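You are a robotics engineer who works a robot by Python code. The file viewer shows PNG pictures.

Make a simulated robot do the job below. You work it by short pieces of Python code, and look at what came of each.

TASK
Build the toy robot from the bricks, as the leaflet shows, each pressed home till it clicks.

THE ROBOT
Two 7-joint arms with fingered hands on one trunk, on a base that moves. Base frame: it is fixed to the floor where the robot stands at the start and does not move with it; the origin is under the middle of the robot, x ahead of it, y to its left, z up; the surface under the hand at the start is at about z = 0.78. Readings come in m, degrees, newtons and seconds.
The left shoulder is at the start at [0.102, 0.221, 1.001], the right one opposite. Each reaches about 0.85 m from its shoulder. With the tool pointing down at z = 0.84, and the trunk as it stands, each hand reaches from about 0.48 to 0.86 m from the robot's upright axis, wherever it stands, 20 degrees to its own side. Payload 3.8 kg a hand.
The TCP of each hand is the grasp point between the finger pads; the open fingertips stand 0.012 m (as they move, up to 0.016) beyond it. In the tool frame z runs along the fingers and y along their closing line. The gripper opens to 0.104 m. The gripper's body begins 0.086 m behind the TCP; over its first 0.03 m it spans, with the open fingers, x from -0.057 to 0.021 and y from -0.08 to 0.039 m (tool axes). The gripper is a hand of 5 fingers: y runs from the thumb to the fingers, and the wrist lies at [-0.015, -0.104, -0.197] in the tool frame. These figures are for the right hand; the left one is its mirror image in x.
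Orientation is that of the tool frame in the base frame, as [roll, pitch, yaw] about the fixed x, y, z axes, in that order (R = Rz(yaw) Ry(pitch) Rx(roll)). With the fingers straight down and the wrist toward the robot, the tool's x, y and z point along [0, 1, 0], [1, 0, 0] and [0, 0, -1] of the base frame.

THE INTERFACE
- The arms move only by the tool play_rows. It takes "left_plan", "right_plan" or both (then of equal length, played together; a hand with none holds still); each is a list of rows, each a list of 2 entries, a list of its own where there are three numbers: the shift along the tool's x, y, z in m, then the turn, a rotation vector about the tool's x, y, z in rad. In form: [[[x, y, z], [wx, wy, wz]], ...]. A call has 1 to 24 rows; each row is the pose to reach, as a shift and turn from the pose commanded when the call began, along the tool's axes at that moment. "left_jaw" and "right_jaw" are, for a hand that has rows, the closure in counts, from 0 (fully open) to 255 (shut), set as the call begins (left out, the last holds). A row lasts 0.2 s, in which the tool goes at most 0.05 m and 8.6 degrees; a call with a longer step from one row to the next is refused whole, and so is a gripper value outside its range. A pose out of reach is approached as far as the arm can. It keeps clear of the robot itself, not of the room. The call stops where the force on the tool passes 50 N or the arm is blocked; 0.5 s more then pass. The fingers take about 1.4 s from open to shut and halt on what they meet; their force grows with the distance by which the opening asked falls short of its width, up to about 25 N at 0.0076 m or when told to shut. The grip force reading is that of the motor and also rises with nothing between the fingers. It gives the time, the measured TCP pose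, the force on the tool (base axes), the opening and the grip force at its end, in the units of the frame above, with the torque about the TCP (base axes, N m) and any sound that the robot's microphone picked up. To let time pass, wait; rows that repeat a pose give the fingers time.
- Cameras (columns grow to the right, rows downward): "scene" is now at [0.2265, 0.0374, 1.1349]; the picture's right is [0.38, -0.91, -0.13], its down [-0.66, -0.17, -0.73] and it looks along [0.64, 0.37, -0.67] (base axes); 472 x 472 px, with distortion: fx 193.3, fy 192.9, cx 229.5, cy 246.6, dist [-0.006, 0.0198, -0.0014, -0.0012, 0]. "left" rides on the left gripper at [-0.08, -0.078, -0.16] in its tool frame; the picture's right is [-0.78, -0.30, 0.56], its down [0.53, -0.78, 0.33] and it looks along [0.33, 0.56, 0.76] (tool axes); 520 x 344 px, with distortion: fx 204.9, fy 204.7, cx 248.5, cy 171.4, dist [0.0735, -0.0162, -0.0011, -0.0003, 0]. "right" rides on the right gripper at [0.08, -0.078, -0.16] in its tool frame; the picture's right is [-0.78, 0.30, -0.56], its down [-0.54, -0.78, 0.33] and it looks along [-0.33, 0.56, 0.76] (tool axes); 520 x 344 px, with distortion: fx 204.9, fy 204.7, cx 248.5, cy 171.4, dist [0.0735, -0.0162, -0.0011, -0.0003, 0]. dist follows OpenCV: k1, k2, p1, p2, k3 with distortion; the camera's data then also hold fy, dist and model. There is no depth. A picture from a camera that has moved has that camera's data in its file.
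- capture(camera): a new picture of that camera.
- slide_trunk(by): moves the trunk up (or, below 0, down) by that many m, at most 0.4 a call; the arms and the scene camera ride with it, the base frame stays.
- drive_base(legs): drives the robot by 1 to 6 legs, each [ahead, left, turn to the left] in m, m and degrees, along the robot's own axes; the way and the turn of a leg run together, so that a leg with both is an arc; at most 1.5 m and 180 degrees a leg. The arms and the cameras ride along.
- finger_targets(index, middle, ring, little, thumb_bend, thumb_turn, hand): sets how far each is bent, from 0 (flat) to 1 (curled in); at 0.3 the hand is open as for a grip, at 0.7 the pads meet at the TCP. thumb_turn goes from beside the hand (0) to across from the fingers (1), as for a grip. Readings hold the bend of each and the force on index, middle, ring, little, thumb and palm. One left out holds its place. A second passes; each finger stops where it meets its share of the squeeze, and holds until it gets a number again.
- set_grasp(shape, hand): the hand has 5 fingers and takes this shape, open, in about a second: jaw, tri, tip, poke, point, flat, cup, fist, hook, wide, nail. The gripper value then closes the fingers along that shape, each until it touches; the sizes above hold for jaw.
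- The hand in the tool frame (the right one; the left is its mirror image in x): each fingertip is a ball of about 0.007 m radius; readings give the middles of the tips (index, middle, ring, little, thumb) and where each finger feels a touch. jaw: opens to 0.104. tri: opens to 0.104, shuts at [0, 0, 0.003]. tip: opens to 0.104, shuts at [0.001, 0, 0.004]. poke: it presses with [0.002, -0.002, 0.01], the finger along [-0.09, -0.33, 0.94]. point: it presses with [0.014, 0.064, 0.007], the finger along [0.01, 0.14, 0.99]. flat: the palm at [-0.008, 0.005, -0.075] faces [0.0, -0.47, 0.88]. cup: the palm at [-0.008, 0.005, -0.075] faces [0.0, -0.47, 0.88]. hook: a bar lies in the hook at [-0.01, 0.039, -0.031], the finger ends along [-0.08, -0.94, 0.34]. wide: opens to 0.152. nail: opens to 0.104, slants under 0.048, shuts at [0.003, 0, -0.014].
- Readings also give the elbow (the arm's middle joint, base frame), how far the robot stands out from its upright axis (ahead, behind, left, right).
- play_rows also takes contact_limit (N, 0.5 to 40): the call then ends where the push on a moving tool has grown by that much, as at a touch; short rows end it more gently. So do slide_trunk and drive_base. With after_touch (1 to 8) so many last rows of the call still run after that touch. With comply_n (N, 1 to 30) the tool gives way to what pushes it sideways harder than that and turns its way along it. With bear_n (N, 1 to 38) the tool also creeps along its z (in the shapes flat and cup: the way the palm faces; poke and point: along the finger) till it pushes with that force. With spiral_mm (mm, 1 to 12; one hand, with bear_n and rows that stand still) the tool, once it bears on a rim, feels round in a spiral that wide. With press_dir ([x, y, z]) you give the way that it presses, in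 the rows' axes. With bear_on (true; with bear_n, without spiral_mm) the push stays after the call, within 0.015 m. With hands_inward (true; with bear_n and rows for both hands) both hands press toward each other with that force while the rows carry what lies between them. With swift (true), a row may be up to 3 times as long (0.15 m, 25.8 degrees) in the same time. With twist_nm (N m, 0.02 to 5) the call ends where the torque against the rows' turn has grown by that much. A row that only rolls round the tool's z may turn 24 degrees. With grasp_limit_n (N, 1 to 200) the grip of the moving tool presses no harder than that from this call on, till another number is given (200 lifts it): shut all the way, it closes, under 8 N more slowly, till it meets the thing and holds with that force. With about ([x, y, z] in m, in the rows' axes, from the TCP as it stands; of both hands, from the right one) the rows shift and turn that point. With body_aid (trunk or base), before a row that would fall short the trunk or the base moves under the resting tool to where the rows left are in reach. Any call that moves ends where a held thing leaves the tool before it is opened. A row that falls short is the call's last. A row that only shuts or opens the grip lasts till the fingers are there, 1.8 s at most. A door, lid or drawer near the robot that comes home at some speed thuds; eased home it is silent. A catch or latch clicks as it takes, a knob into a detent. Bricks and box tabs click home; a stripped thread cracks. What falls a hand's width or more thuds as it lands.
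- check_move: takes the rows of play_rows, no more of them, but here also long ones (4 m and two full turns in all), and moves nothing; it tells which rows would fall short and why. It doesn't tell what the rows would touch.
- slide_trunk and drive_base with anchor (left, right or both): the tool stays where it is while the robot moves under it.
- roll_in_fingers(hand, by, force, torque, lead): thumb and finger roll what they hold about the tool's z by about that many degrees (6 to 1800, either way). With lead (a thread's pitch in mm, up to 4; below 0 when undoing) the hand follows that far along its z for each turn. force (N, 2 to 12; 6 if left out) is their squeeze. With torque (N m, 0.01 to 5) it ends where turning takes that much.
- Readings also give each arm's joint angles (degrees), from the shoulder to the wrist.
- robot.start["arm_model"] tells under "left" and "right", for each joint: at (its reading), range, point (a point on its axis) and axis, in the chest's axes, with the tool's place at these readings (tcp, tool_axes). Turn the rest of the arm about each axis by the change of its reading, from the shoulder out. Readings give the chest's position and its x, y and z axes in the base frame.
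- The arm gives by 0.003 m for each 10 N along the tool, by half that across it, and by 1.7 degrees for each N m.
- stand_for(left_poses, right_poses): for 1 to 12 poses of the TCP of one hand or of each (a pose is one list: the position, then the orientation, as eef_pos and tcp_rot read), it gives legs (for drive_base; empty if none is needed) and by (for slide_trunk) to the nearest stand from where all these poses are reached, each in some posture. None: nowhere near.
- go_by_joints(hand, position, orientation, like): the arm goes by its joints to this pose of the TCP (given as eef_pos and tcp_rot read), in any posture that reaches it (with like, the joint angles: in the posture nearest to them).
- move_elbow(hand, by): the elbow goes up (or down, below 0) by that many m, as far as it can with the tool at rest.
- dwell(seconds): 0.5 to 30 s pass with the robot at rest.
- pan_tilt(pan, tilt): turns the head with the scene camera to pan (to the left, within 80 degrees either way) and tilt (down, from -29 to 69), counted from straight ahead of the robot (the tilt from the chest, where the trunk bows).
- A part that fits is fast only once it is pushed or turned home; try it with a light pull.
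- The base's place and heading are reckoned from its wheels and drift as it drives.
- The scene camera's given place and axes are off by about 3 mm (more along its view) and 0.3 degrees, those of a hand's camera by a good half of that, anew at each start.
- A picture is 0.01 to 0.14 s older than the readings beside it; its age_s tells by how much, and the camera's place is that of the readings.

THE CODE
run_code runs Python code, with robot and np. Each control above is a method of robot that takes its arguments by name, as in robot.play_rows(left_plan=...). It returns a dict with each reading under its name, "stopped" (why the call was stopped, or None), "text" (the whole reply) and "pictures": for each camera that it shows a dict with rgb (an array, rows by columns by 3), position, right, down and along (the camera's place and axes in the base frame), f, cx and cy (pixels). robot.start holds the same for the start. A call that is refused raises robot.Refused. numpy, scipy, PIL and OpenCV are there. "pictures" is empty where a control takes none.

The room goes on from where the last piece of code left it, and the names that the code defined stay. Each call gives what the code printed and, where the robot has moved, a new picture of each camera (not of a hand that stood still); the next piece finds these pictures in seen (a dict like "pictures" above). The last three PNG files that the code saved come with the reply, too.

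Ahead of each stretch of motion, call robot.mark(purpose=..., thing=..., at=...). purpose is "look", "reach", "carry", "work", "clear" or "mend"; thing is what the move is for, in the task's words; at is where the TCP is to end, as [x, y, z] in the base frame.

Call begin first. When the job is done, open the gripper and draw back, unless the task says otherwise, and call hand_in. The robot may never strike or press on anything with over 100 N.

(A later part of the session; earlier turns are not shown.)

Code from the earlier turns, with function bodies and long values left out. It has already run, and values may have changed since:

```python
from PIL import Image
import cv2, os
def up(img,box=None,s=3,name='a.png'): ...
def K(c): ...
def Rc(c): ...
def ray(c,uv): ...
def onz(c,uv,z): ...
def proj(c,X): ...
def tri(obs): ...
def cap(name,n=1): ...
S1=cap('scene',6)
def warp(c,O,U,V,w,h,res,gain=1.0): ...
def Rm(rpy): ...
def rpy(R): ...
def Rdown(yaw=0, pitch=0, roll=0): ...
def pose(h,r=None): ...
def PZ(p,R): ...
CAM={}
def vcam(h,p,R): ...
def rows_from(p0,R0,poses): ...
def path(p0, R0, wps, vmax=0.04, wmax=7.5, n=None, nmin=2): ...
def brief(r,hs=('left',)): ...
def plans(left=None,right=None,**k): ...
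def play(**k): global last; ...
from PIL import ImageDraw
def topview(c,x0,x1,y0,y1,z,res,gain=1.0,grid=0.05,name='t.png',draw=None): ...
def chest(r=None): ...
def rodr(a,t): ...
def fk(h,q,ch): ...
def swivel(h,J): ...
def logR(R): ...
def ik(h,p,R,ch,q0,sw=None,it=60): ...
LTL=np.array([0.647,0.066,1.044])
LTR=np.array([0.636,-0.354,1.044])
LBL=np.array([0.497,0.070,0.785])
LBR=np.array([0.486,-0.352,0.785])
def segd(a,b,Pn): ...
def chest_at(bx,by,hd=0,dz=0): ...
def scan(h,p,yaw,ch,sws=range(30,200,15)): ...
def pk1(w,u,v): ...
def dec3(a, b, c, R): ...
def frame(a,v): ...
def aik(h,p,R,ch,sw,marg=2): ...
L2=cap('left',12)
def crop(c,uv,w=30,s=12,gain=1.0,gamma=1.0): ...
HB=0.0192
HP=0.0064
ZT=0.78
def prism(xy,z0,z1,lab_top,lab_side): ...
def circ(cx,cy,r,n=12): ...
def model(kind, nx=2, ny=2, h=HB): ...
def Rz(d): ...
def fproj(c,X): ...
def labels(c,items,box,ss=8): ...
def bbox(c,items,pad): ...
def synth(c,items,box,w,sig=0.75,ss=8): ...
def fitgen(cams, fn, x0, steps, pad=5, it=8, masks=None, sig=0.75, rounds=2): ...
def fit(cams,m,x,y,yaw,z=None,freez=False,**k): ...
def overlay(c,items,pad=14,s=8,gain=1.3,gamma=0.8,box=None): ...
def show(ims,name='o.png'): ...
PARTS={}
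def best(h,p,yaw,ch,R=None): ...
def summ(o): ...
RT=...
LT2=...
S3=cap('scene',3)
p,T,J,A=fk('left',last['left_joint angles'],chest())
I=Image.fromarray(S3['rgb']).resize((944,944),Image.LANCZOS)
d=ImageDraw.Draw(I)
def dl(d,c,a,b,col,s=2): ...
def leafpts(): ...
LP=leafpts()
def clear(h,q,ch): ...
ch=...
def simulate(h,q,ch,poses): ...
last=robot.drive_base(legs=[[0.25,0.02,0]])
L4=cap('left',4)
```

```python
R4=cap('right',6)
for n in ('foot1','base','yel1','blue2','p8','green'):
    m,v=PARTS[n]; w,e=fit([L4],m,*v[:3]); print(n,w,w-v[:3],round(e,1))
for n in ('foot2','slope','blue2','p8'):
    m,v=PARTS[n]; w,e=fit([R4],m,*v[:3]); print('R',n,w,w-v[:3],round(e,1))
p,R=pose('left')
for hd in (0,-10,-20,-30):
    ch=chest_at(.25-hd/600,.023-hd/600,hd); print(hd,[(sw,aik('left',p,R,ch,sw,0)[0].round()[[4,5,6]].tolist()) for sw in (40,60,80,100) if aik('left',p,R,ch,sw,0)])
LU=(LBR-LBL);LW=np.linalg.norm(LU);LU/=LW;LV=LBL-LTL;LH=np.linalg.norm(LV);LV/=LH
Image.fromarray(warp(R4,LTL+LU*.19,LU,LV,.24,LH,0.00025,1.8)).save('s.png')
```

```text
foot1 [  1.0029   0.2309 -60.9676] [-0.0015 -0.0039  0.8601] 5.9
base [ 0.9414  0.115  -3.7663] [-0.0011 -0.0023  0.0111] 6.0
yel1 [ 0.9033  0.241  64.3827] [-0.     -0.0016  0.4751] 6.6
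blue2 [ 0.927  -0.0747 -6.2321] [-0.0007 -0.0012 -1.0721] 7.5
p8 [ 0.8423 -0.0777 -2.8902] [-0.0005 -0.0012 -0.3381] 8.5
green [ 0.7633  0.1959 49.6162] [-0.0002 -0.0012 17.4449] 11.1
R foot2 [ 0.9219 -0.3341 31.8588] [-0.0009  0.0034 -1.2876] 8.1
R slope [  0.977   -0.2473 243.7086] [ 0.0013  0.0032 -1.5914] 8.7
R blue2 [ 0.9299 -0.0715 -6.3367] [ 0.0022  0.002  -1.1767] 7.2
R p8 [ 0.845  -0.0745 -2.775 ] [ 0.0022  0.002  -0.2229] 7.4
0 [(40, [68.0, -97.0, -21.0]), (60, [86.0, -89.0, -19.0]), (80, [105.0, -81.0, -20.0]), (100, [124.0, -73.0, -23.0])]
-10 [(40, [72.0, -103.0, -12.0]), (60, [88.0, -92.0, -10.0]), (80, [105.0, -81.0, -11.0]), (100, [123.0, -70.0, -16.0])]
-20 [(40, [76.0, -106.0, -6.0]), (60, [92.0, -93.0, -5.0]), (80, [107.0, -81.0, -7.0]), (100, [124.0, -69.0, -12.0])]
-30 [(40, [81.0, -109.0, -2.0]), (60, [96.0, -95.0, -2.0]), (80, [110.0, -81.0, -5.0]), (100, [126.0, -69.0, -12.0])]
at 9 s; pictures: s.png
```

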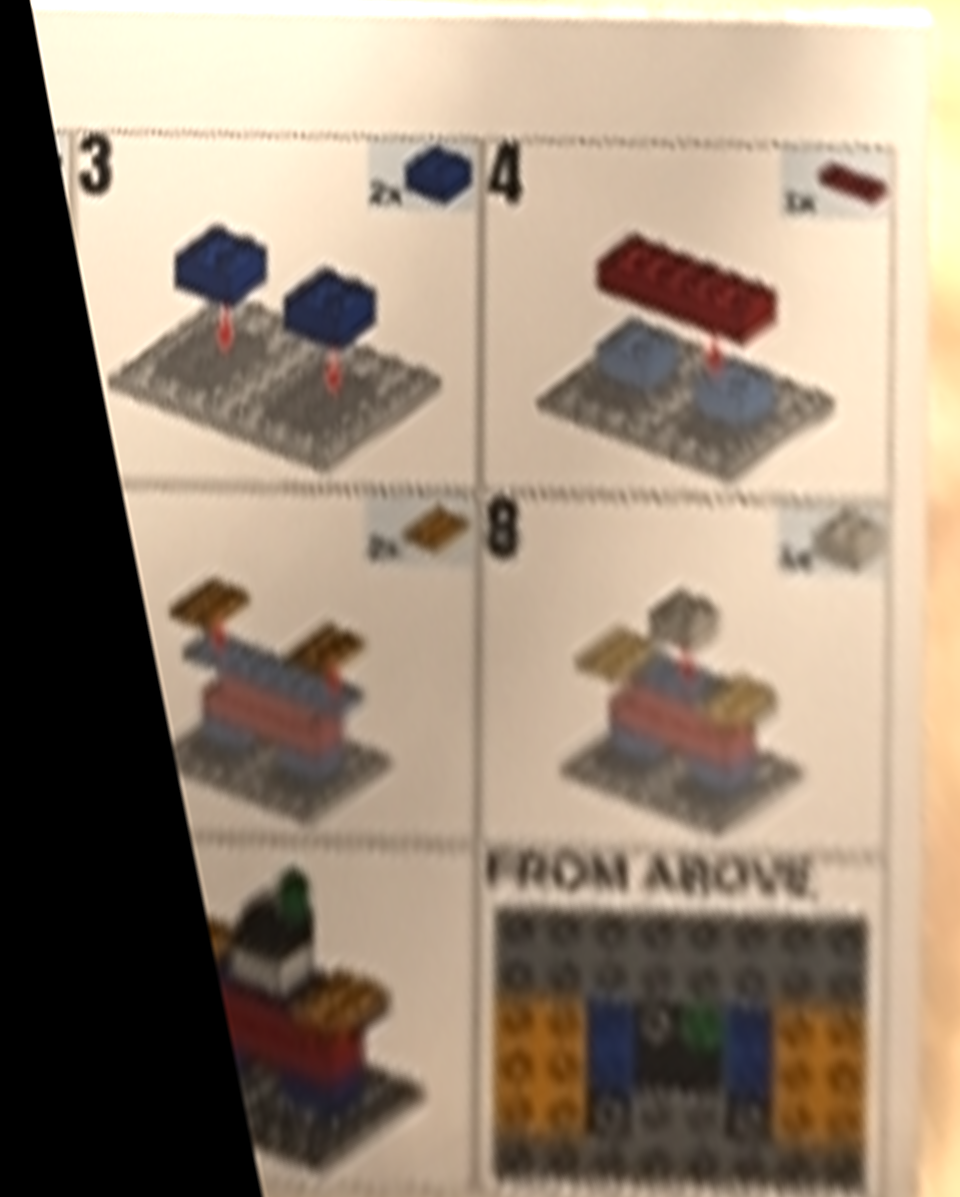

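```python
def arc(X,Y,H):
    x,y,h=last['robot x, y, heading']; d=Rz(-h)@[X-x,Y-y,0]; th=np.radians(H-h)
    if abs(th)<1e-3: return [float(d[0]),float(d[1]),0.]
    V=np.array([[np.sin(th),-(1-np.cos(th))],[1-np.cos(th),np.sin(th)]])/th; v=np.linalg.solve(V,d[:2]); return [float(v[0]),float(v[1]),float(H-h)]
leg=arc(0.298,0.075,-30); print(leg)
robot.mark(purpose='reach',thing='first black foot plate',at=[0.947,0.255,1.04])
last=robot.drive_base(legs=[leg],anchor='left'); brief(last,('left','right')); print(last['robot x, y, heading'],last['chest position'],last['chest axes'])
last=robot.pan_tilt(pan=28,tilt=15)
S5=cap('scene',3); up(S5['rgb'],None,2.2,'s.png')
```

```text
[0.03400731205293763, 0.06321205705818705, -30.1]
t 14.0 stopped: None
left [0.9466, 0.2539, 1.0402] [179.9, 0.0, 50.5] F [0.7, 1.0, 0.2] T [-0.03, 0.01, 0.02] open 0.1038 grip 0.1 ff [0.0, 0.0, 0.0, 0.0, 0.0, 0.0]
  joints [81.7, 90.5, -22.6, 95.2, 96.5, -93.2, -2.3] elbow [0.655, 0.4566, 1.0269]
right [0.4608, -0.4387, 1.1418] [-180.0, 0.0, 60.0] F [-0.3, 0.3, -0.1] T [0.02, -0.01, 0.02] open 0.1037 grip 0.1 ff [0.0, 0.0, 0.0, 0.0, 0.0, 0.1]
  joints [138.9, 77.7, -57.0, 107.3, 96.9, -115.7, 30.7] elbow [0.1922, -0.4452, 1.0621]
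[0.2961, 0.0715, -30.0] [0.3507, 0.0407, 1.0164] [[0.8216, -0.4721, -0.3195], [0.4982, 0.8671, -0.0001], [0.2771, -0.159, 0.9476]]
at 15 s; pictures: scene, right, s.png
```

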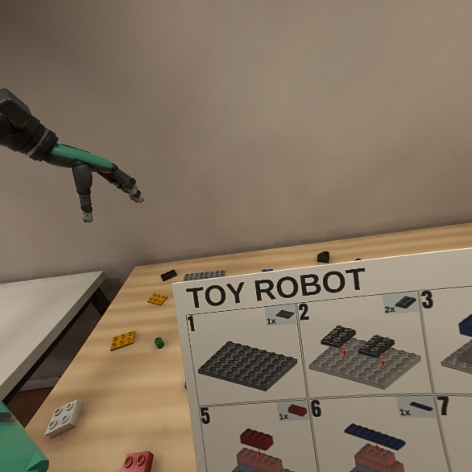

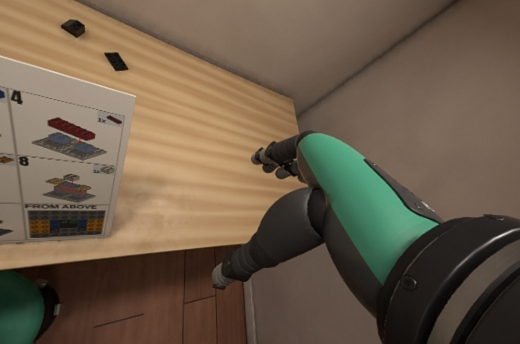

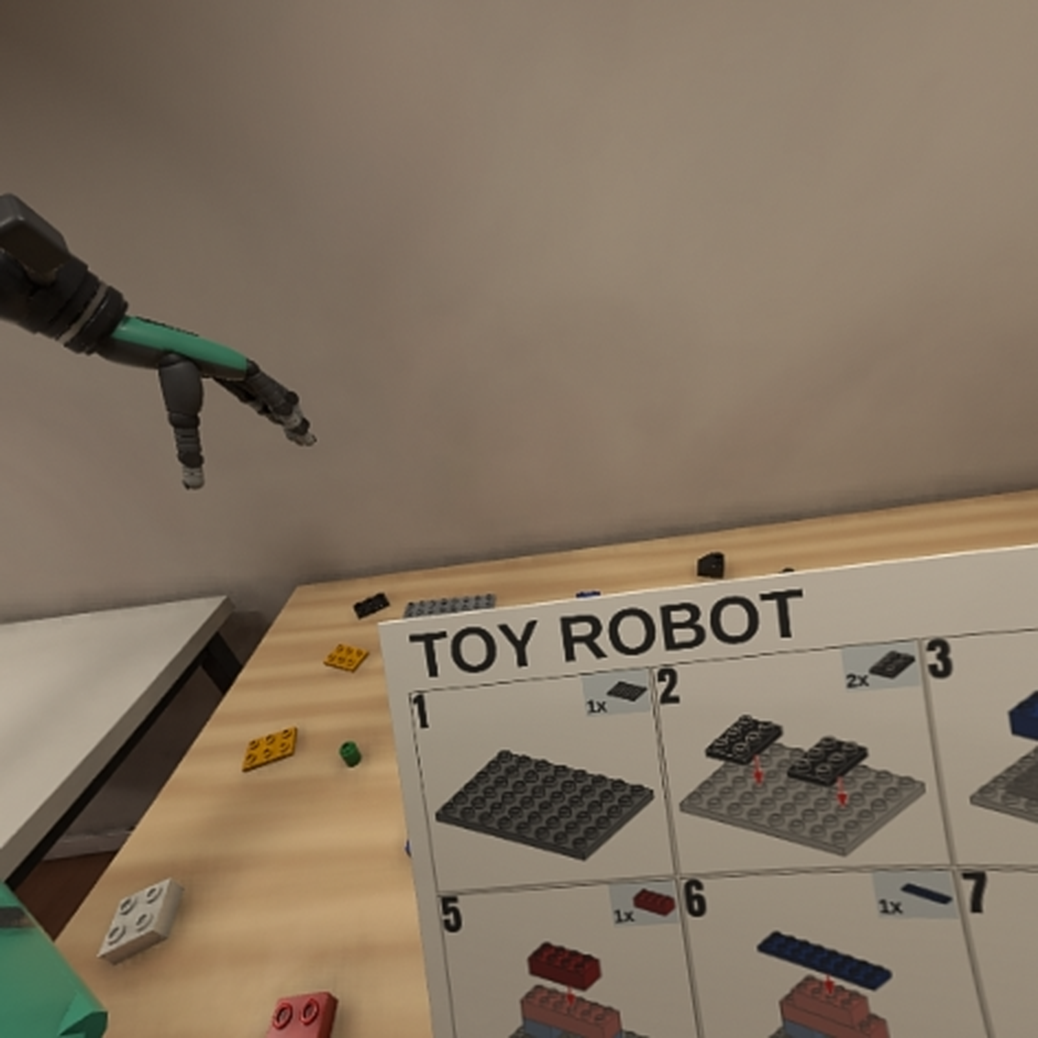

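```python
S5=cap('scene',8); L5=cap('left',6)
print(tri([(S5,(172.2,282.5)),(S1,(139,151)),(L2,(384,43))]))
Image.fromarray(warp(S5,LTL+LV*0.03,LU,LV,.23,.19,0.00016,1.7)).save('s.png')
for n in ('foot1','base','yel1','blue2','p8','green'):
    m,v=PARTS[n]; w,e=fit([L5],m,*v[:3]); print(n,w,w-v[:3],round(e,1))
```

```text
(array([0.6499, 0.0605, 1.0431]), [array([-2.7,  3. ]), array([0.8, 0.4]), array([-2.4, -2.8])])
foot1 [  1.0051   0.2251 -61.2681] [ 0.0006 -0.0098  0.5596] 5.9
base [ 0.9425  0.1095 -4.1722] [-0.0001 -0.0077 -0.3948] 6.1
yel1 [ 0.905   0.236  63.9151] [ 0.0017 -0.0066  0.0075] 6.8
blue2 [ 0.9267 -0.0809 -6.7232] [-0.0011 -0.0074 -1.5632] 7.3
p8 [ 0.8414 -0.0834 -3.3339] [-0.0014 -0.0069 -0.7817] 8.3
green [ 0.7642  0.1921 52.9484] [ 0.0007 -0.0051 20.7772] 12.0
at 15 s; pictures: s.png
```

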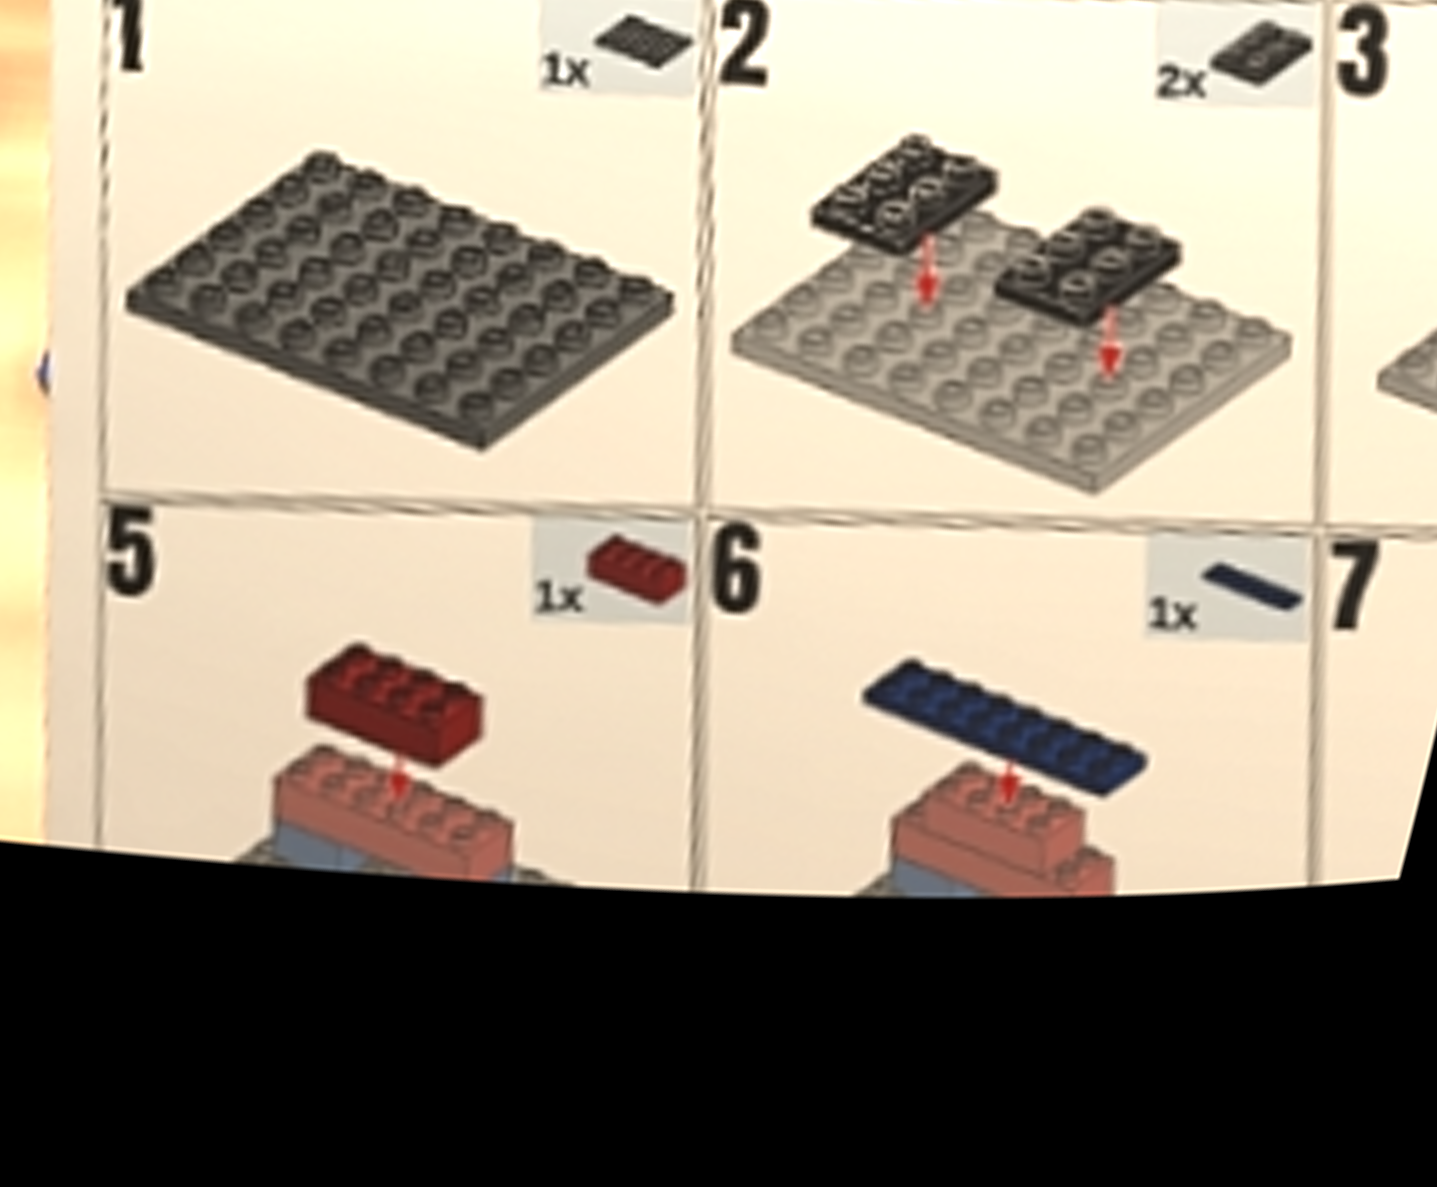

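```python
def shift_world(old,new):
    # rigid 2D fit old->new, applied to all parts and the leaflet
    global LTL,LTR,LBL,LBR,LP
    a=np.array(old)[:,:2]; b=np.array(new)[:,:2]; ca,cb=a.mean(0),b.mean(0); H=(a-ca).T@(b-cb); th=np.degrees(np.arctan2(H[0,1]-H[1,0],H[0,0]+H[1,1])); R=Rz(th)[:2,:2]
    f=lambda p:np.r_[R@(p[:2]-ca)+cb,p[2:]]
    for n,(m,v) in PARTS.items():
        w=f(v[:3]); w[2]+=th; PARTS[n]=(m,w)
    LTL,LTR,LBL,LBR=[f(p) for p in (LTL,LTR,LBL,LBR)]; LP=leafpts(); print('shift',cb-ca,th)
ns=('foot1','base','yel1','blue2','p8'); new={n:fit([L5],PARTS[n][0],*PARTS[n][1][:3])[0] for n in ns}
shift_world([PARTS[n][1][:3] for n in ns],[new[n] for n in ns])
for n in ns: PARTS[n]=(PARTS[n][0],new[n])
def cnt(w): return int(round(255*(1-w/0.104)))
def predict(h,wps):
    Q=simulate(h,last[h+'_joint angles'],chest(),path(*pose(h),wps,n=24))
    c=np.array([clear(h,q,chest()) for q,ok in Q]); print('ok',all(ok for q,ok in Q),'min gaps',(c.min(0)*1000).round(),'q end',Q[-1][0].round(),'swivel',round(swivel(h,fk(h,Q[-1][0],chest())[2])))
v=PARTS['foot1'][1]; wp=[([v[0],v[1],0.835],Rdown(v[2]))]; predict('left',wp)
robot.mark(purpose='reach',thing='first black foot plate',at=[v[0],v[1],0.791])
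last=robot.set_grasp(shape='tip',hand='left'); print(last['left_fingertips'],last['left_opening'])
r=play(**plans(left=wp),left_jaw=cnt(0.064)); print(r['left_fingertips'],r['left_bend'])
C=cap('left',6); up(C['rgb'],None,2.5,'l.png')
```

```text
shift [-0.     -0.0077] -0.5043764287610615
ok True min gaps [ 88. 133. 163. 322. 351. 320. 256. 297.] q end [ 69.  90. -45.  88. 111. -64. -37.] swivel 87
[[0.0003, 0.0578, 0.0021], [0.0089, -0.0042, -0.0451], [0.0264, -0.0071, -0.0516], [0.0374, -0.0095, -0.0556], [0.0005, -0.0589, 0.0024]] 0.0977
t 18.3 stopped: None
left [1.0041, 0.2259, 0.8365] [180.0, 0.1, 29.1] F [-0.6, -0.5, 0.2] T [0.02, 0.0, -0.03] open 0.0651 grip 0.1 ff [0.0, 0.0, 0.1, 0.1, 0.0, 0.0]
  joints [67.2, 90.1, -43.8, 88.3, 111.3, -64.1, -36.9] elbow [0.664, 0.4475, 1.0088]
  >> left joints allow a turn about the tool's z of: [70.0, -120.0]
[[0.0, 0.0375, 0.0048], [0.0089, -0.0038, -0.0483], [0.0252, -0.0068, -0.0556], [0.0362, -0.0081, -0.0627], [0.0005, -0.0403, 0.003]] [0.45, 0.93, 0.95, 0.96, 0.45, 1.0]
at 19 s; pictures: scene, left, l.png
```

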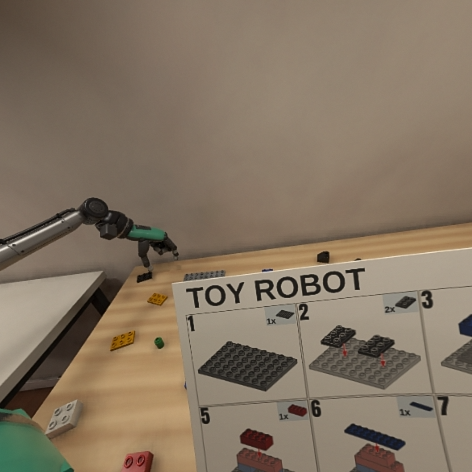

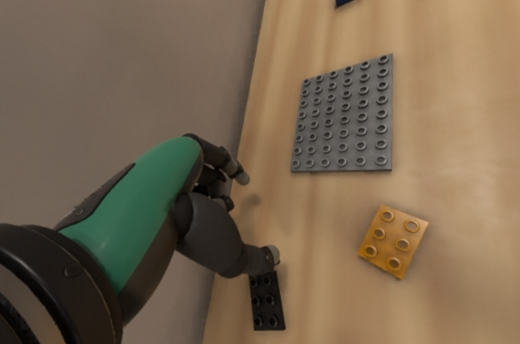

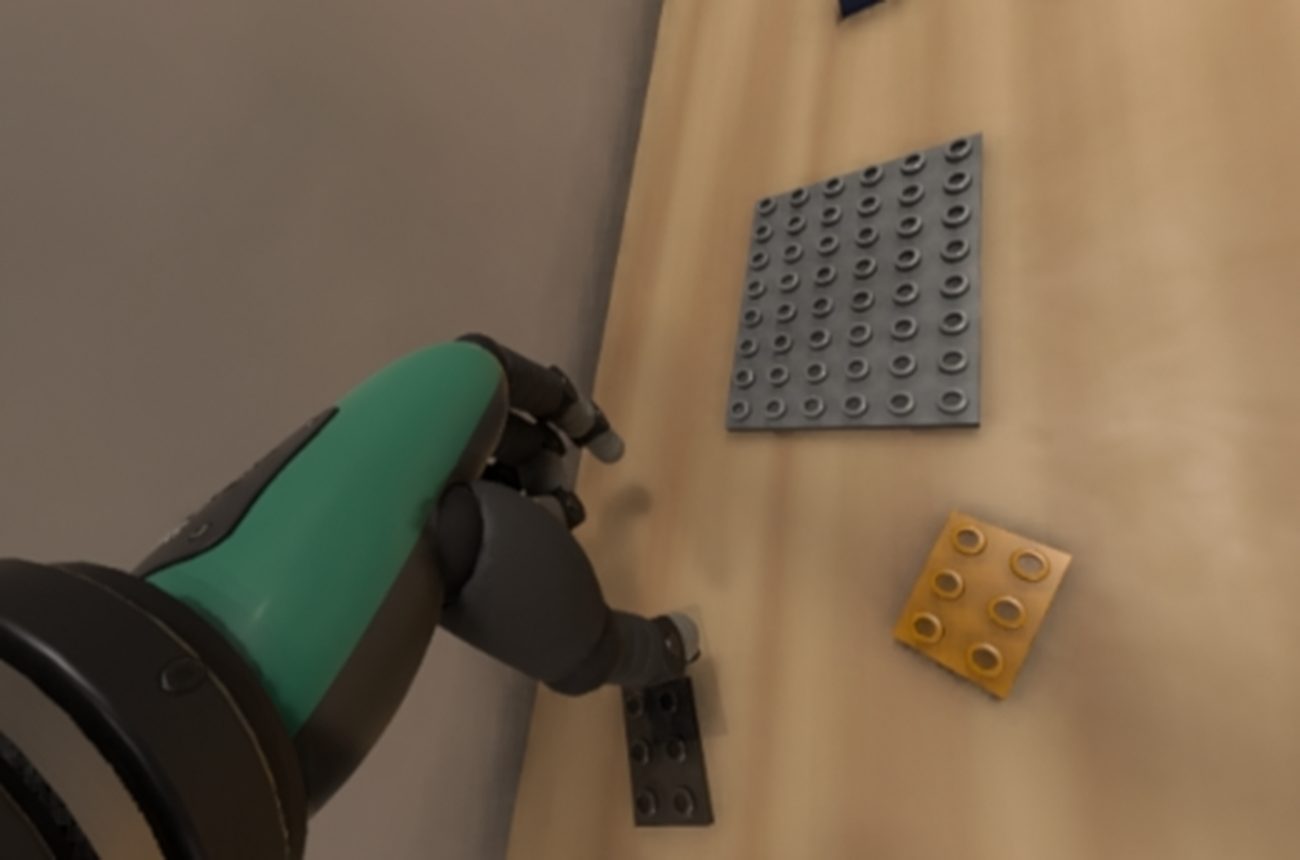

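```python
S6=cap('scene',6); C=cap('left',6)
print(r['text'])
print(tri([(S6,(143.7,277)),(C,(267,302))]), onz(C,(267,302),0.786))
print('expected px',fproj(C,np.array([[*PARTS['foot1'][1][:2],0.786]])),fproj(S6,np.array([[*PARTS['foot1'][1][:2],0.786]])))
for n in ('base','yel1'):
    m,v=PARTS[n]; w,e=fit([C],m,*v[:3]); print(n,w,w-v[:3],round(e,1))
show([crop(S5,(165,268),45,7,1.5,0.8),crop(S6,(165,268),45,7,1.5,0.8)],'a.png')
show([crop(C,(265,270),70,6,1.8,0.8)],'b.png')
```

```text
t: 18.3
left_eef_pos: [1.0041, 0.2259, 0.8365]
left_tcp_rot: [180.0, 0.1, 29.1]
left_wrist_force: [-0.6, -0.5, 0.2]
left_wrist_torque: [0.02, 0.0, -0.03]
left_opening: 0.0651
left_grip_force: 0.1
left_shape: tip
left_bend: [0.45, 0.93, 0.95, 0.96, 0.45, 1.0]
left_finger forces: [0.0, 0.0, 0.1, 0.1, 0.0, 0.0]
left_fingertips: [[0.0, 0.0375, 0.0048], [0.0089, -0.0038, -0.0483], [0.0252, -0.0068, -0.0556], [0.0362, -0.0081, -0.0627], [0.0005, -0.0403, 0.003]]
left_joint angles: [67.2, 90.1, -43.8, 88.3, 111.3, -64.1, -36.9]
left_elbow: [0.664, 0.4475, 1.0088]
right_eef_pos: [0.4616, -0.439, 1.141]
right_tcp_rot: [-180.0, 0.1, 60.1]
right_wrist_force: [-0.3, 0.3, -0.6]
right_wrist_torque: [-0.03, 0.06, -0.01]
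right_opening: 0.1037
right_grip_force: 0.1
right_shape: jaw
right_bend: [0.3, 0.3, 0.3, 0.3, 0.3, 0.97]
right_finger forces: [0.0, 0.0, 0.0, 0.0, 0.1, 0.0]
right_fingertips: [[0.0057, 0.0575, 0.0029], [-0.0109, 0.0592, 0.0039], [-0.0277, 0.0595, -0.0008], [-0.0426, 0.0571, -0.0187], [-0.0002, -0.059, 0.002]]
right_joint angles: [138.9, 77.7, -57.0, 107.3, 96.9, -115.7, 30.7]
right_elbow: [0.1922, -0.4452, 1.0621]
left joints allow a turn about the tool's z of: [70.0, -120.0]
trunk travel left (down, up): [-0.103, 0.354]
robot x, y, heading: [0.296, 0.0715, -30.0]
stands out: [0.59, 0.391, 0.605, 0.57]
chest position: [0.351, 0.0404, 1.0163]
chest axes: [[0.8216, -0.4718, -0.32], [0.4979, 0.8672, -0.0001], [0.2776, -0.1593, 0.9474]]
head pan, tilt: [28.0, 15.1]
(array([1.0076, 0.3028, 0.7929]), [array([-0.5,  0.3]), array([-0.8, -1.7])]) [[1.0103 0.3057 0.786 ]]
expected px [[277.2757 218.7015]] [[167.6107 275.7664]]
base [ 0.9412  0.1092 -4.3327] [-0.0013 -0.0003 -0.1604] 11.9
yel1 [ 0.905   0.2367 65.0725] [-0.      0.0008  1.1574] 11.6
at 19 s; pictures: a.png, b.png
```

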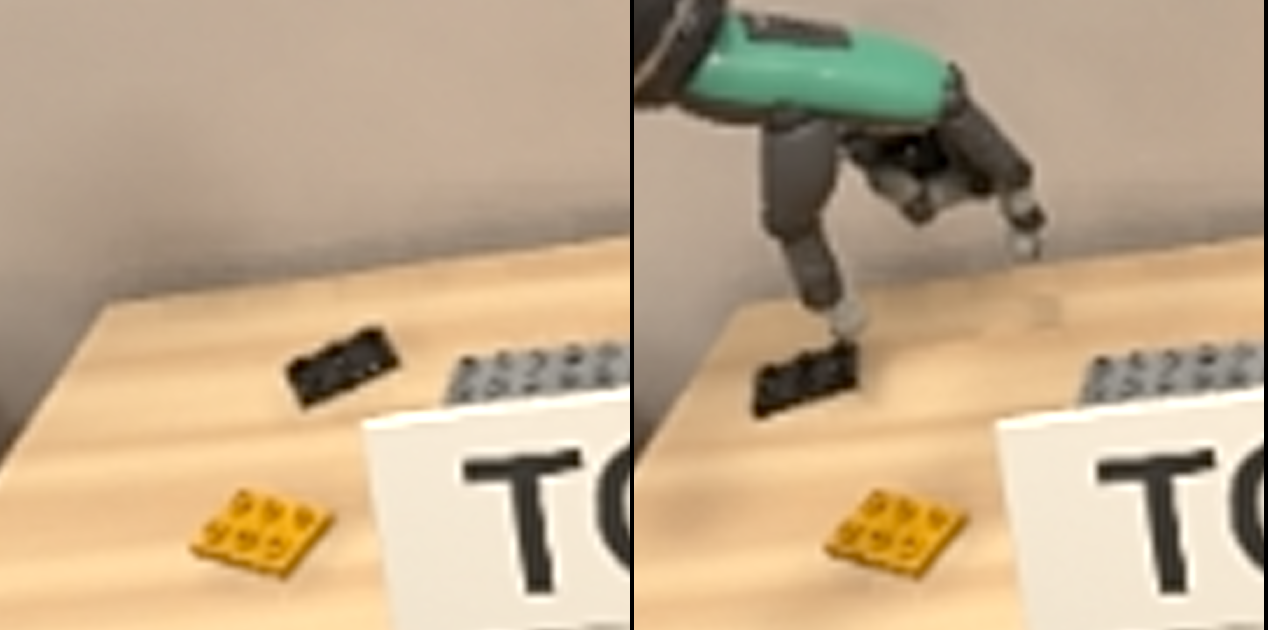

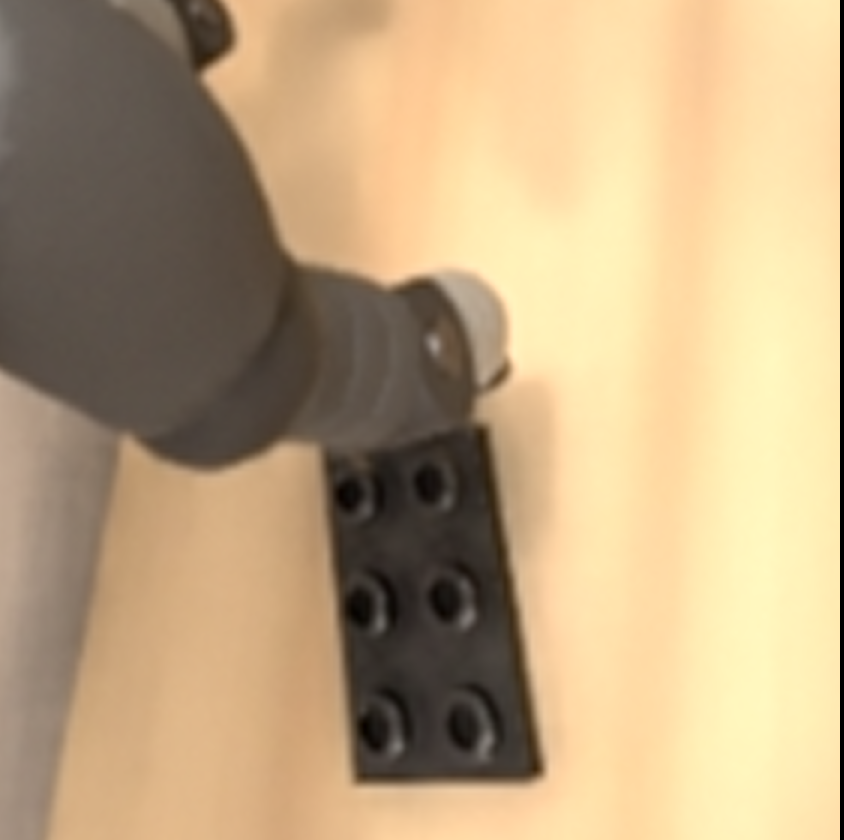

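```python
def setmask(c,polys=(),circles=()):
    m=np.ones(c['rgb'].shape[:2],np.uint8)
    for p in polys: cv2.fillPoly(m,[np.array(p,np.int32)],0)
    for x,y,r in circles: cv2.circle(m,(int(x),int(y)),int(r),0,-1)
    c['mask']=m.astype(float)
setmask(C,[[(230,240),(286,240),(286,268),(276,273),(250,279),(230,282)]])
v,e=fit([C],'foot',1.010,0.3057,-72); print(v,e); PARTS['foot1']=('foot',v)
its=[('foot',np.array([v[0],v[1],ZT]),Rz(v[2]))]
b=PARTS['base'][1]; wb,e=fit([C],'base',*b[:3],freez=True); print(wb,e)
y=PARTS['yel1'][1]; wy,e=fit([C],'foot',*y[:3],freez=True); print(wy,e)
wb,e=fit([C],'base',*b[:3]); wy,e=fit([C],'foot',*y[:3])
show([overlay(C,its,10,8),overlay(C,[('foot',np.array([wy[0],wy[1],ZT]),Rz(wy[2]))],8,8)],'a.png')
show([overlay(C,[('base',np.array([wb[0],wb[1],ZT]),Rz(wb[2]))],8,8)],'b.png')
predict('left',[([v[0],v[1],0.80],Rdown(v[2]))])
R5=cap('right',2)
for n in ('foot2','slope'):
    m,v=PARTS[n]; w,e=fit([R5],m,*v[:3]); print('R',n,w,w-v[:3],round(e,1))
```

```text
[  1.0138   0.3041 -74.074 ] 5.610930373992798
[ 0.9411  0.1098 -4.3029  0.781 ] 11.79734460698022
[ 0.905   0.2367 64.6862  0.782 ] 11.57890897737807
ok True min gaps [ 88. 133. 163. 318. 359. 359. 286. 365.] q end [ 65.  87. -46.  70. 122. -74. -67.] swivel 88
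R foot2 [ 0.92   -0.3432 32.3015] [ 0.0009  0.0019 -0.3405] 8.5
R slope [  0.9748  -0.2564 243.3508] [ 0.0021  0.0022 -1.4448] 11.0
at 19 s; pictures: a.png, b.png
```

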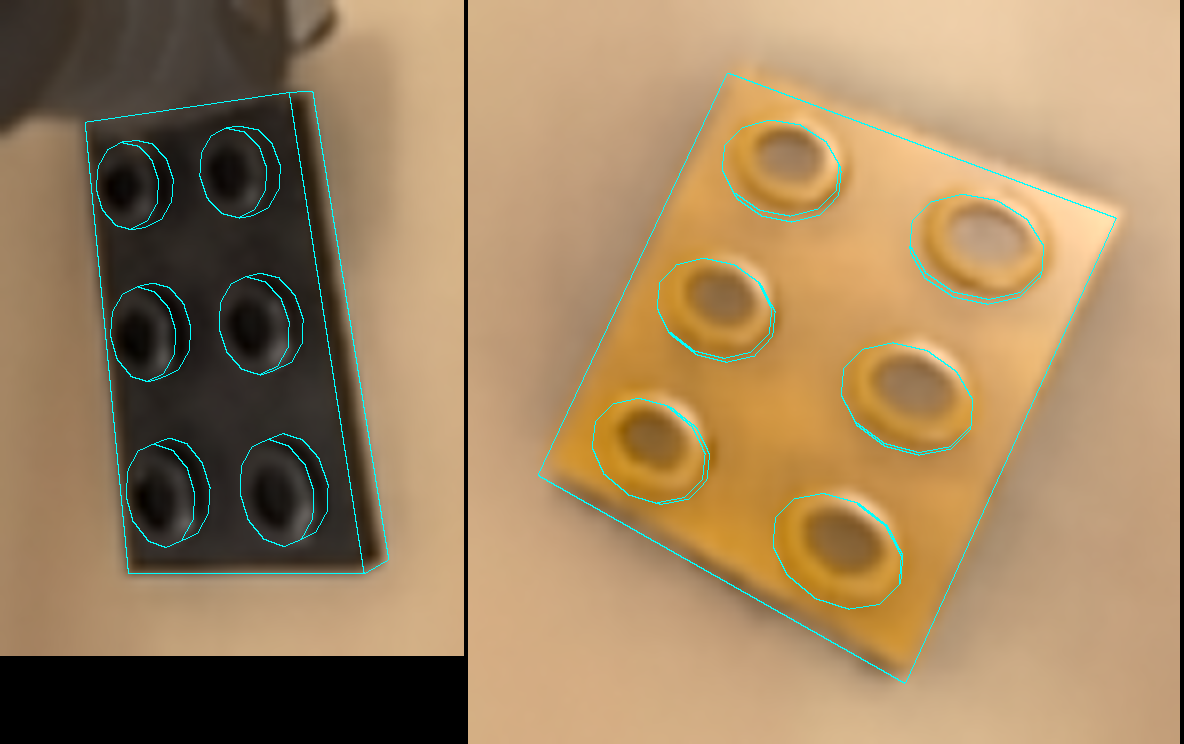

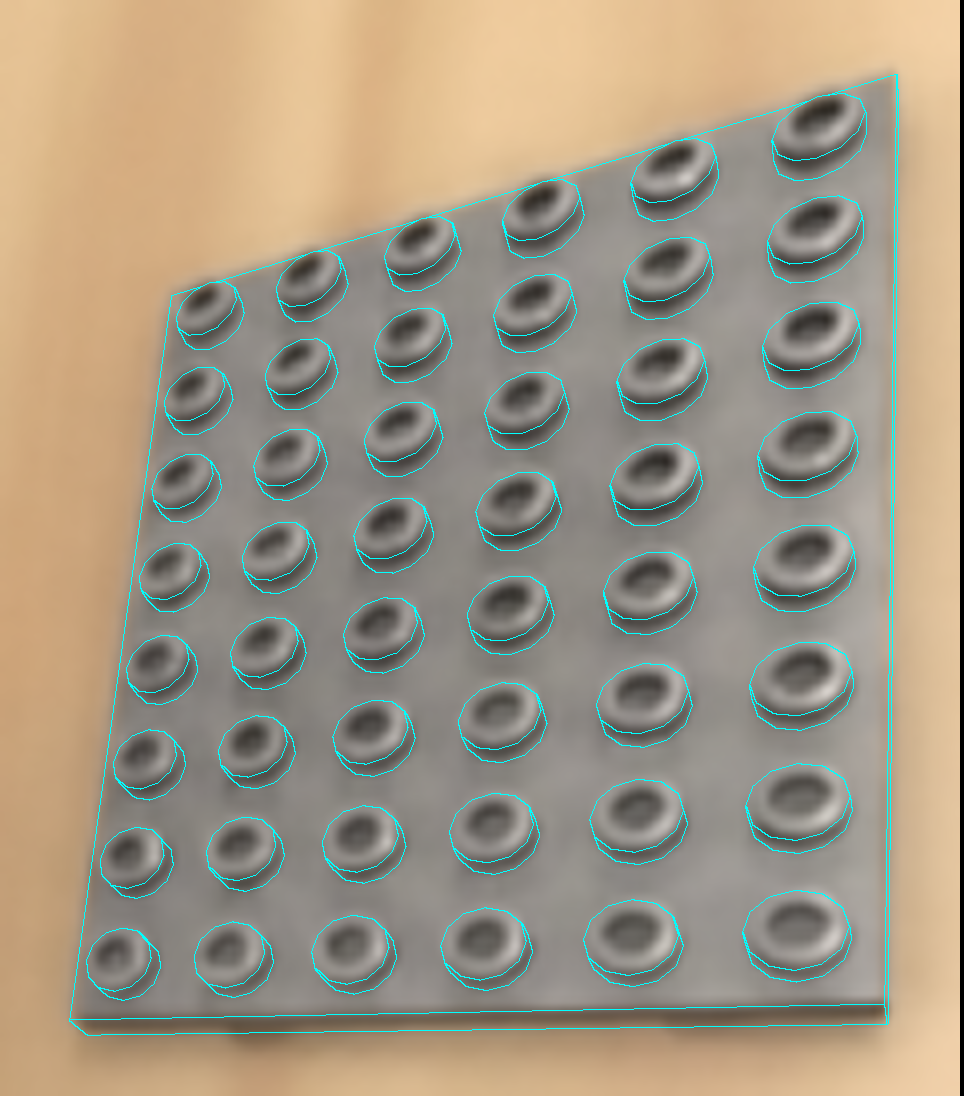

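```python
def model2(kind,nx=2,ny=2,h=HB):
    sol=model(kind,nx,ny,h)
    for s in sol[1:]:
        c0=s[0][0].mean(0); s.append((np.c_[circ(c0[0],c0[1],0.0030),np.full(12,c0[2])],np.array([0,0,1.]),10))
    if kind=='slope':
        sol[0]=[(f[0],f[1],4 if f[2]==10 else f[2]) for f in sol[0]]
    return sol
MOD=dict(base=model2('box',6,8,HP),foot=model2('box',3,2,HP),b22=model2('box',2,2),r6=model2('box',2,6),r4=model2('box',2,4),p8=model2('box',2,8,HP),slope=model2('slope'),green=model2('round',1,1))
print(robot.capture(camera='left').keys())
def campose(c,h='left'):
    R=Rc(c).T@CAM[h][1]; u,_,vt=np.linalg.svd(R); R=u@vt; return c['position']-R@CAM[h][0],R
p,R=campose(C); print('settled',p,rpy(R))
print(fit([C],'base',*wb,freez=True),fit([C],'foot',*wy,freez=True),fit([C],'foot',*PARTS['foot1'][1],freez=True),fit([C],'foot',*PARTS['foot1'][1]))
v=PARTS['foot1'][1]; Rg=Rdown(v[2],1.5); tg=np.array([v[0],v[1],0.80])+Rg@[0,0.0012,0]
robot.mark(purpose='reach',thing='first black foot plate',at=[tg[0],tg[1],0.791])
r=play(**plans(left=[(tg+[0,-0.006,0.022],Rg),(tg,Rg)],vmax=0.03))
C=cap('left',6); up(C['rgb'],(170,110,380,320),5,'l.png'); print(tg,campose(C)[0])
```

```text
dict_keys(['stopped', 'text', 'taken', 'pictures'])
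settled [1.0048 0.2249 0.8381] [-179.9057    0.1027   29.0516]
(array([ 0.941 ,  0.1094, -4.276 ,  0.7819]), np.float64(8.214987398066755)) (array([ 0.9044,  0.2359, 64.6806,  0.7817]), np.float64(9.856379091489854)) (array([  1.0157,   0.3053, -73.9799,   0.777 ]), np.float64(4.556274139489671)) (array([  1.014 ,   0.3042, -74.0478]), np.float64(4.825666002380185))
t 20.1 stopped: None
left [1.0152, 0.3005, 0.7995] [178.4, 0.0, 15.7] F [0.3, 1.0, 0.1] T [0.01, 0.0, -0.01] open 0.0652 grip 0.0 ff [0.1, 0.0, 0.0, 0.1, 0.1, 0.0]
  joints [63.6, 87.7, -44.7, 69.9, 123.9, -73.2, -68.5] elbow [0.6698, 0.4481, 0.997]
  >> left joints allow a turn about the tool's z of: [50.0, -150.0]
[1.0141 0.3029 0.8   ] [1.0159 0.3012 0.8006]
at 20 s; pictures: scene, left, l.png
```

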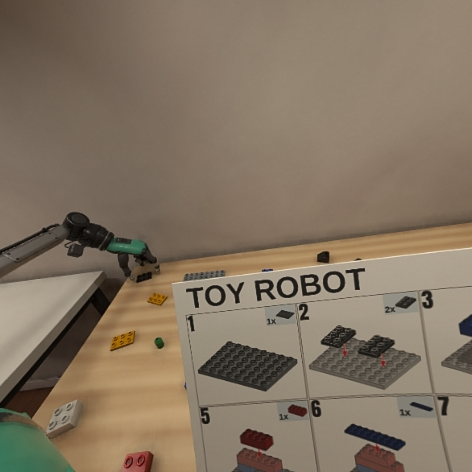

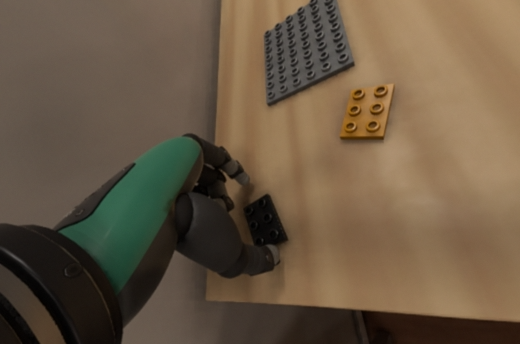

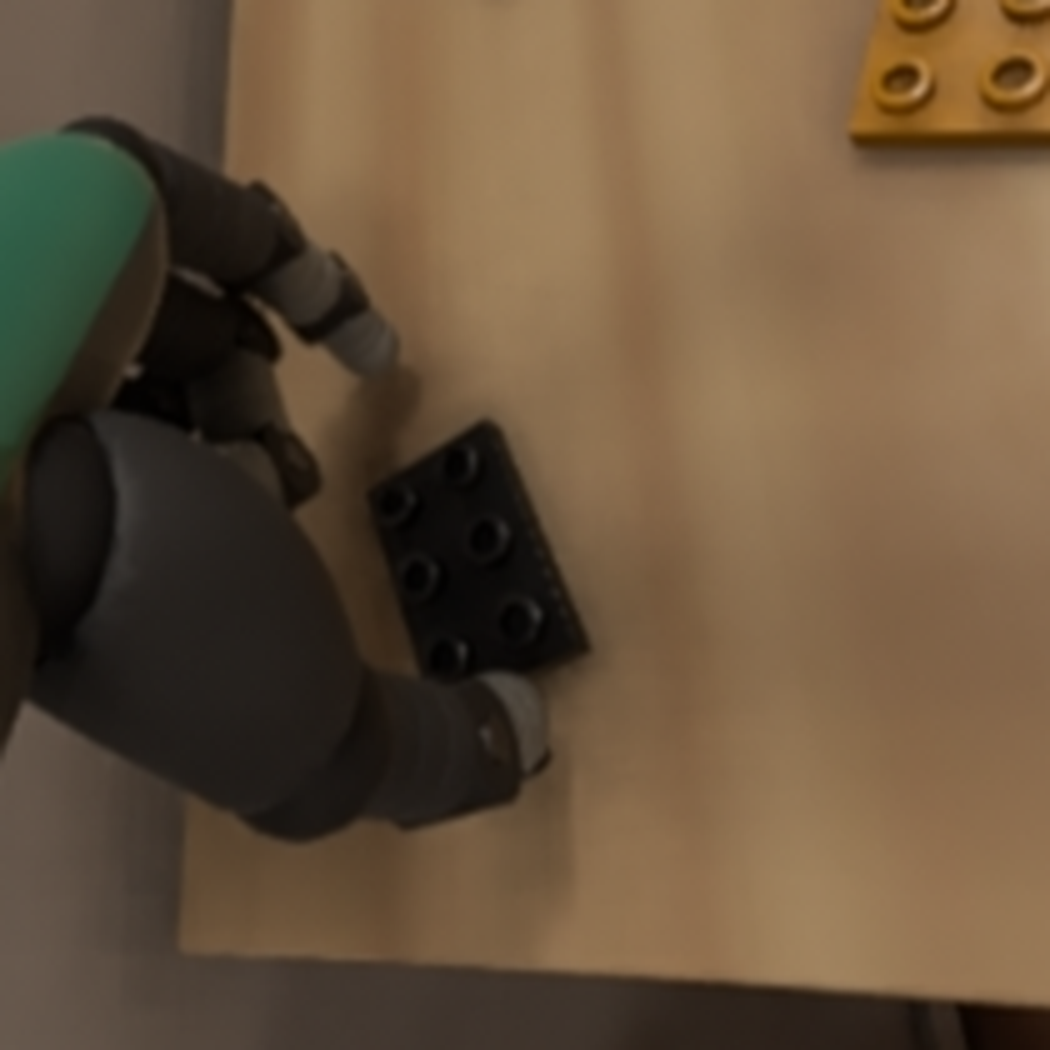

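```python
print(r['pictures'].keys(), r['t'])
for c in [r['pictures'].get('left'),seen.get('left'),C]:
    if c: 
        p,R=pose('left',r); print(c['position'],R.T@(c['position']-p),campose(c)[0],rpy(campose(c)[1]))
o=robot.capture(camera='left'); print(o['text'],o['taken'])
print('fk',fk('left',r['left_joint angles'],chest(r))[0])
setmask(C,[[(230,240),(262,245),(266,243),(275,242),(282,246),(286,268),(276,273),(250,279),(230,282)]])
v,e=fit([C],'foot',*PARTS['foot1'][1]); print(v,e)
print(fit([C],'foot',*v,freez=True))
print(fit([C],'base',*wb,freez=True),fit([C],'foot',*wy,freez=True))
im=overlay(C,[('foot',np.array([v[0],v[1],ZT]),Rz(v[2]))],box=(220,150,300,280),s=8,gain=1.8)
p,R=campose(C)
for t in np.array(r['left_fingertips'])[[0,4]]:
    X=p+R@t; u=(fproj(C,X[None])[0]-[220,150]+.5)*8; rad=0.007*C['f']/((X-C['position'])@C['along'])*8
    cv2.circle(im,(int(u[0]),int(u[1])),int(rad),(255,0,0),1)
show([im]); print(R.T@([v[0],v[1],0.783]-p))
```

```text
dict_keys([]) 20.1
[0.9163 0.3586 0.9569] [-0.0795 -0.0783 -0.1596] [1.0159 0.3012 0.8006] [178.2107  -0.1983  15.537 ]
[0.9163 0.3586 0.9569] [-0.0795 -0.0783 -0.1596] [1.0159 0.3012 0.8006] [178.2107  -0.1983  15.537 ]
taken 
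fk [1.0143 0.3011 0.799 ]
[  1.0156   0.3103 -73.9752] 5.371114356163171
(array([  1.0156,   0.3103, -73.9752,   0.78  ]), np.float64(5.371114356163171))
(array([ 0.9414,  0.1105, -4.3551,  0.7824]), np.float64(7.9521113675422965)) (array([ 0.9048,  0.2372, 64.4083,  0.7826]), np.float64(10.355724187274511))
[ 0.0021 -0.0095  0.0173]
at 20 s; pictures: o.png
```

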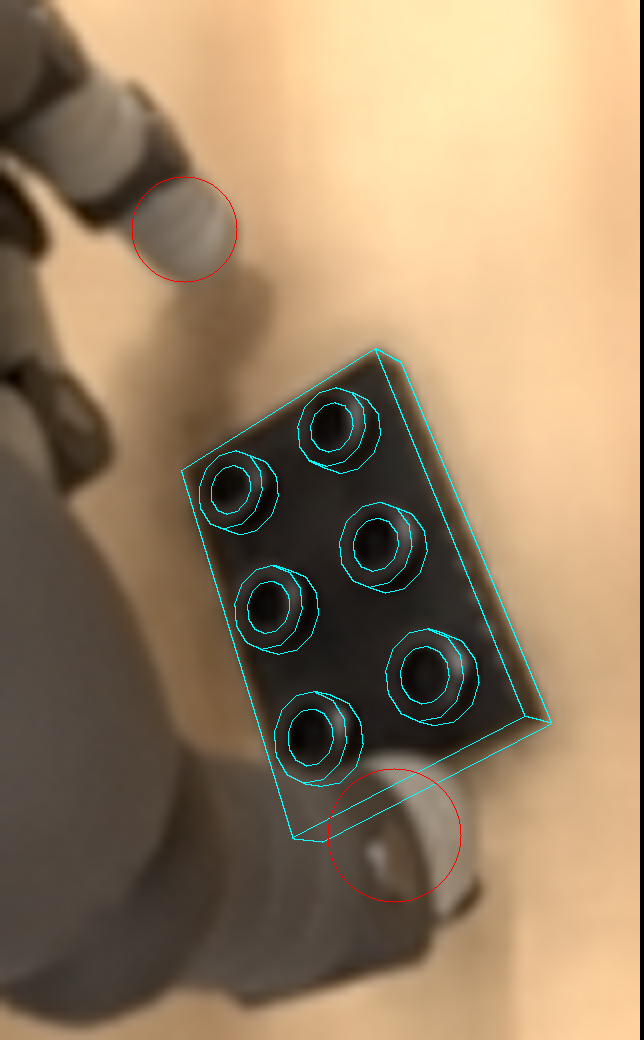

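```python
def wrows(R0,shifts,rots=None):
    # world-axis shifts (and world rotvecs) -> rows
    return [[(R0.T@np.array(s,float)).tolist(),(R0.T@np.array(rots[i],float)).tolist() if rots is not None else [0,0,0]] for i,s in enumerate(shifts)]
p,R=pose('left'); lat=R@[0.001,-0.009,0]; lat[2]=0
sh=[lat*.6+[0,0,0.0005],lat]+[lat+[0,0,-d/1000] for d in (2,4,5.5,6.5,7.3,8,8.7,9.4,10.1,10.8,11.5)]
robot.mark(purpose='reach',thing='first black foot plate',at=[1.0145,0.309,0.791])
r=play(left_plan=wrows(R,sh),contact_limit=2.5); print(r['left_fingertips'])
C=cap('left',6); up(C['rgb'],(190,130,340,300),6,'l.png'); print(campose(C)[0])
```

```text
t 22.7 stopped: stopped in row 10 (left hand): the force on the tool changed by as much as was asked; the commanded pose now lies on the row's line, as far along as the tool got
left [1.0151, 0.3099, 0.7922] [178.5, -0.1, 15.7] F [-0.3, 0.1, 1.5] T [0.04, 0.04, 0.0] open 0.0659 grip 0.1 ff [0.1, 0.0, 0.1, 0.1, 1.3, 0.0]
  joints [62.5, 88.2, -45.2, 68.8, 125.2, -72.9, -70.5] elbow [0.6693, 0.4472, 0.9969]
  >> left_touch: [-, -, -, -, [-0.0039, -0.0446, 0.0109]]
  >> left joints allow a turn about the tool's z of: [50.0, -240.0]
  >> stopped in row 10 (left hand): the force on the tool changed by as much as was asked; the commanded pose now lies on the row's line, as far along as the tool got
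[[0.0009, 0.039, 0.0043], [0.0089, -0.0038, -0.0483], [0.0252, -0.0068, -0.0556], [0.0362, -0.0081, -0.0627], [0.0005, -0.0403, 0.003]]
[1.014  0.3112 0.7944]
at 23 s; pictures: scene, left, l.png
```

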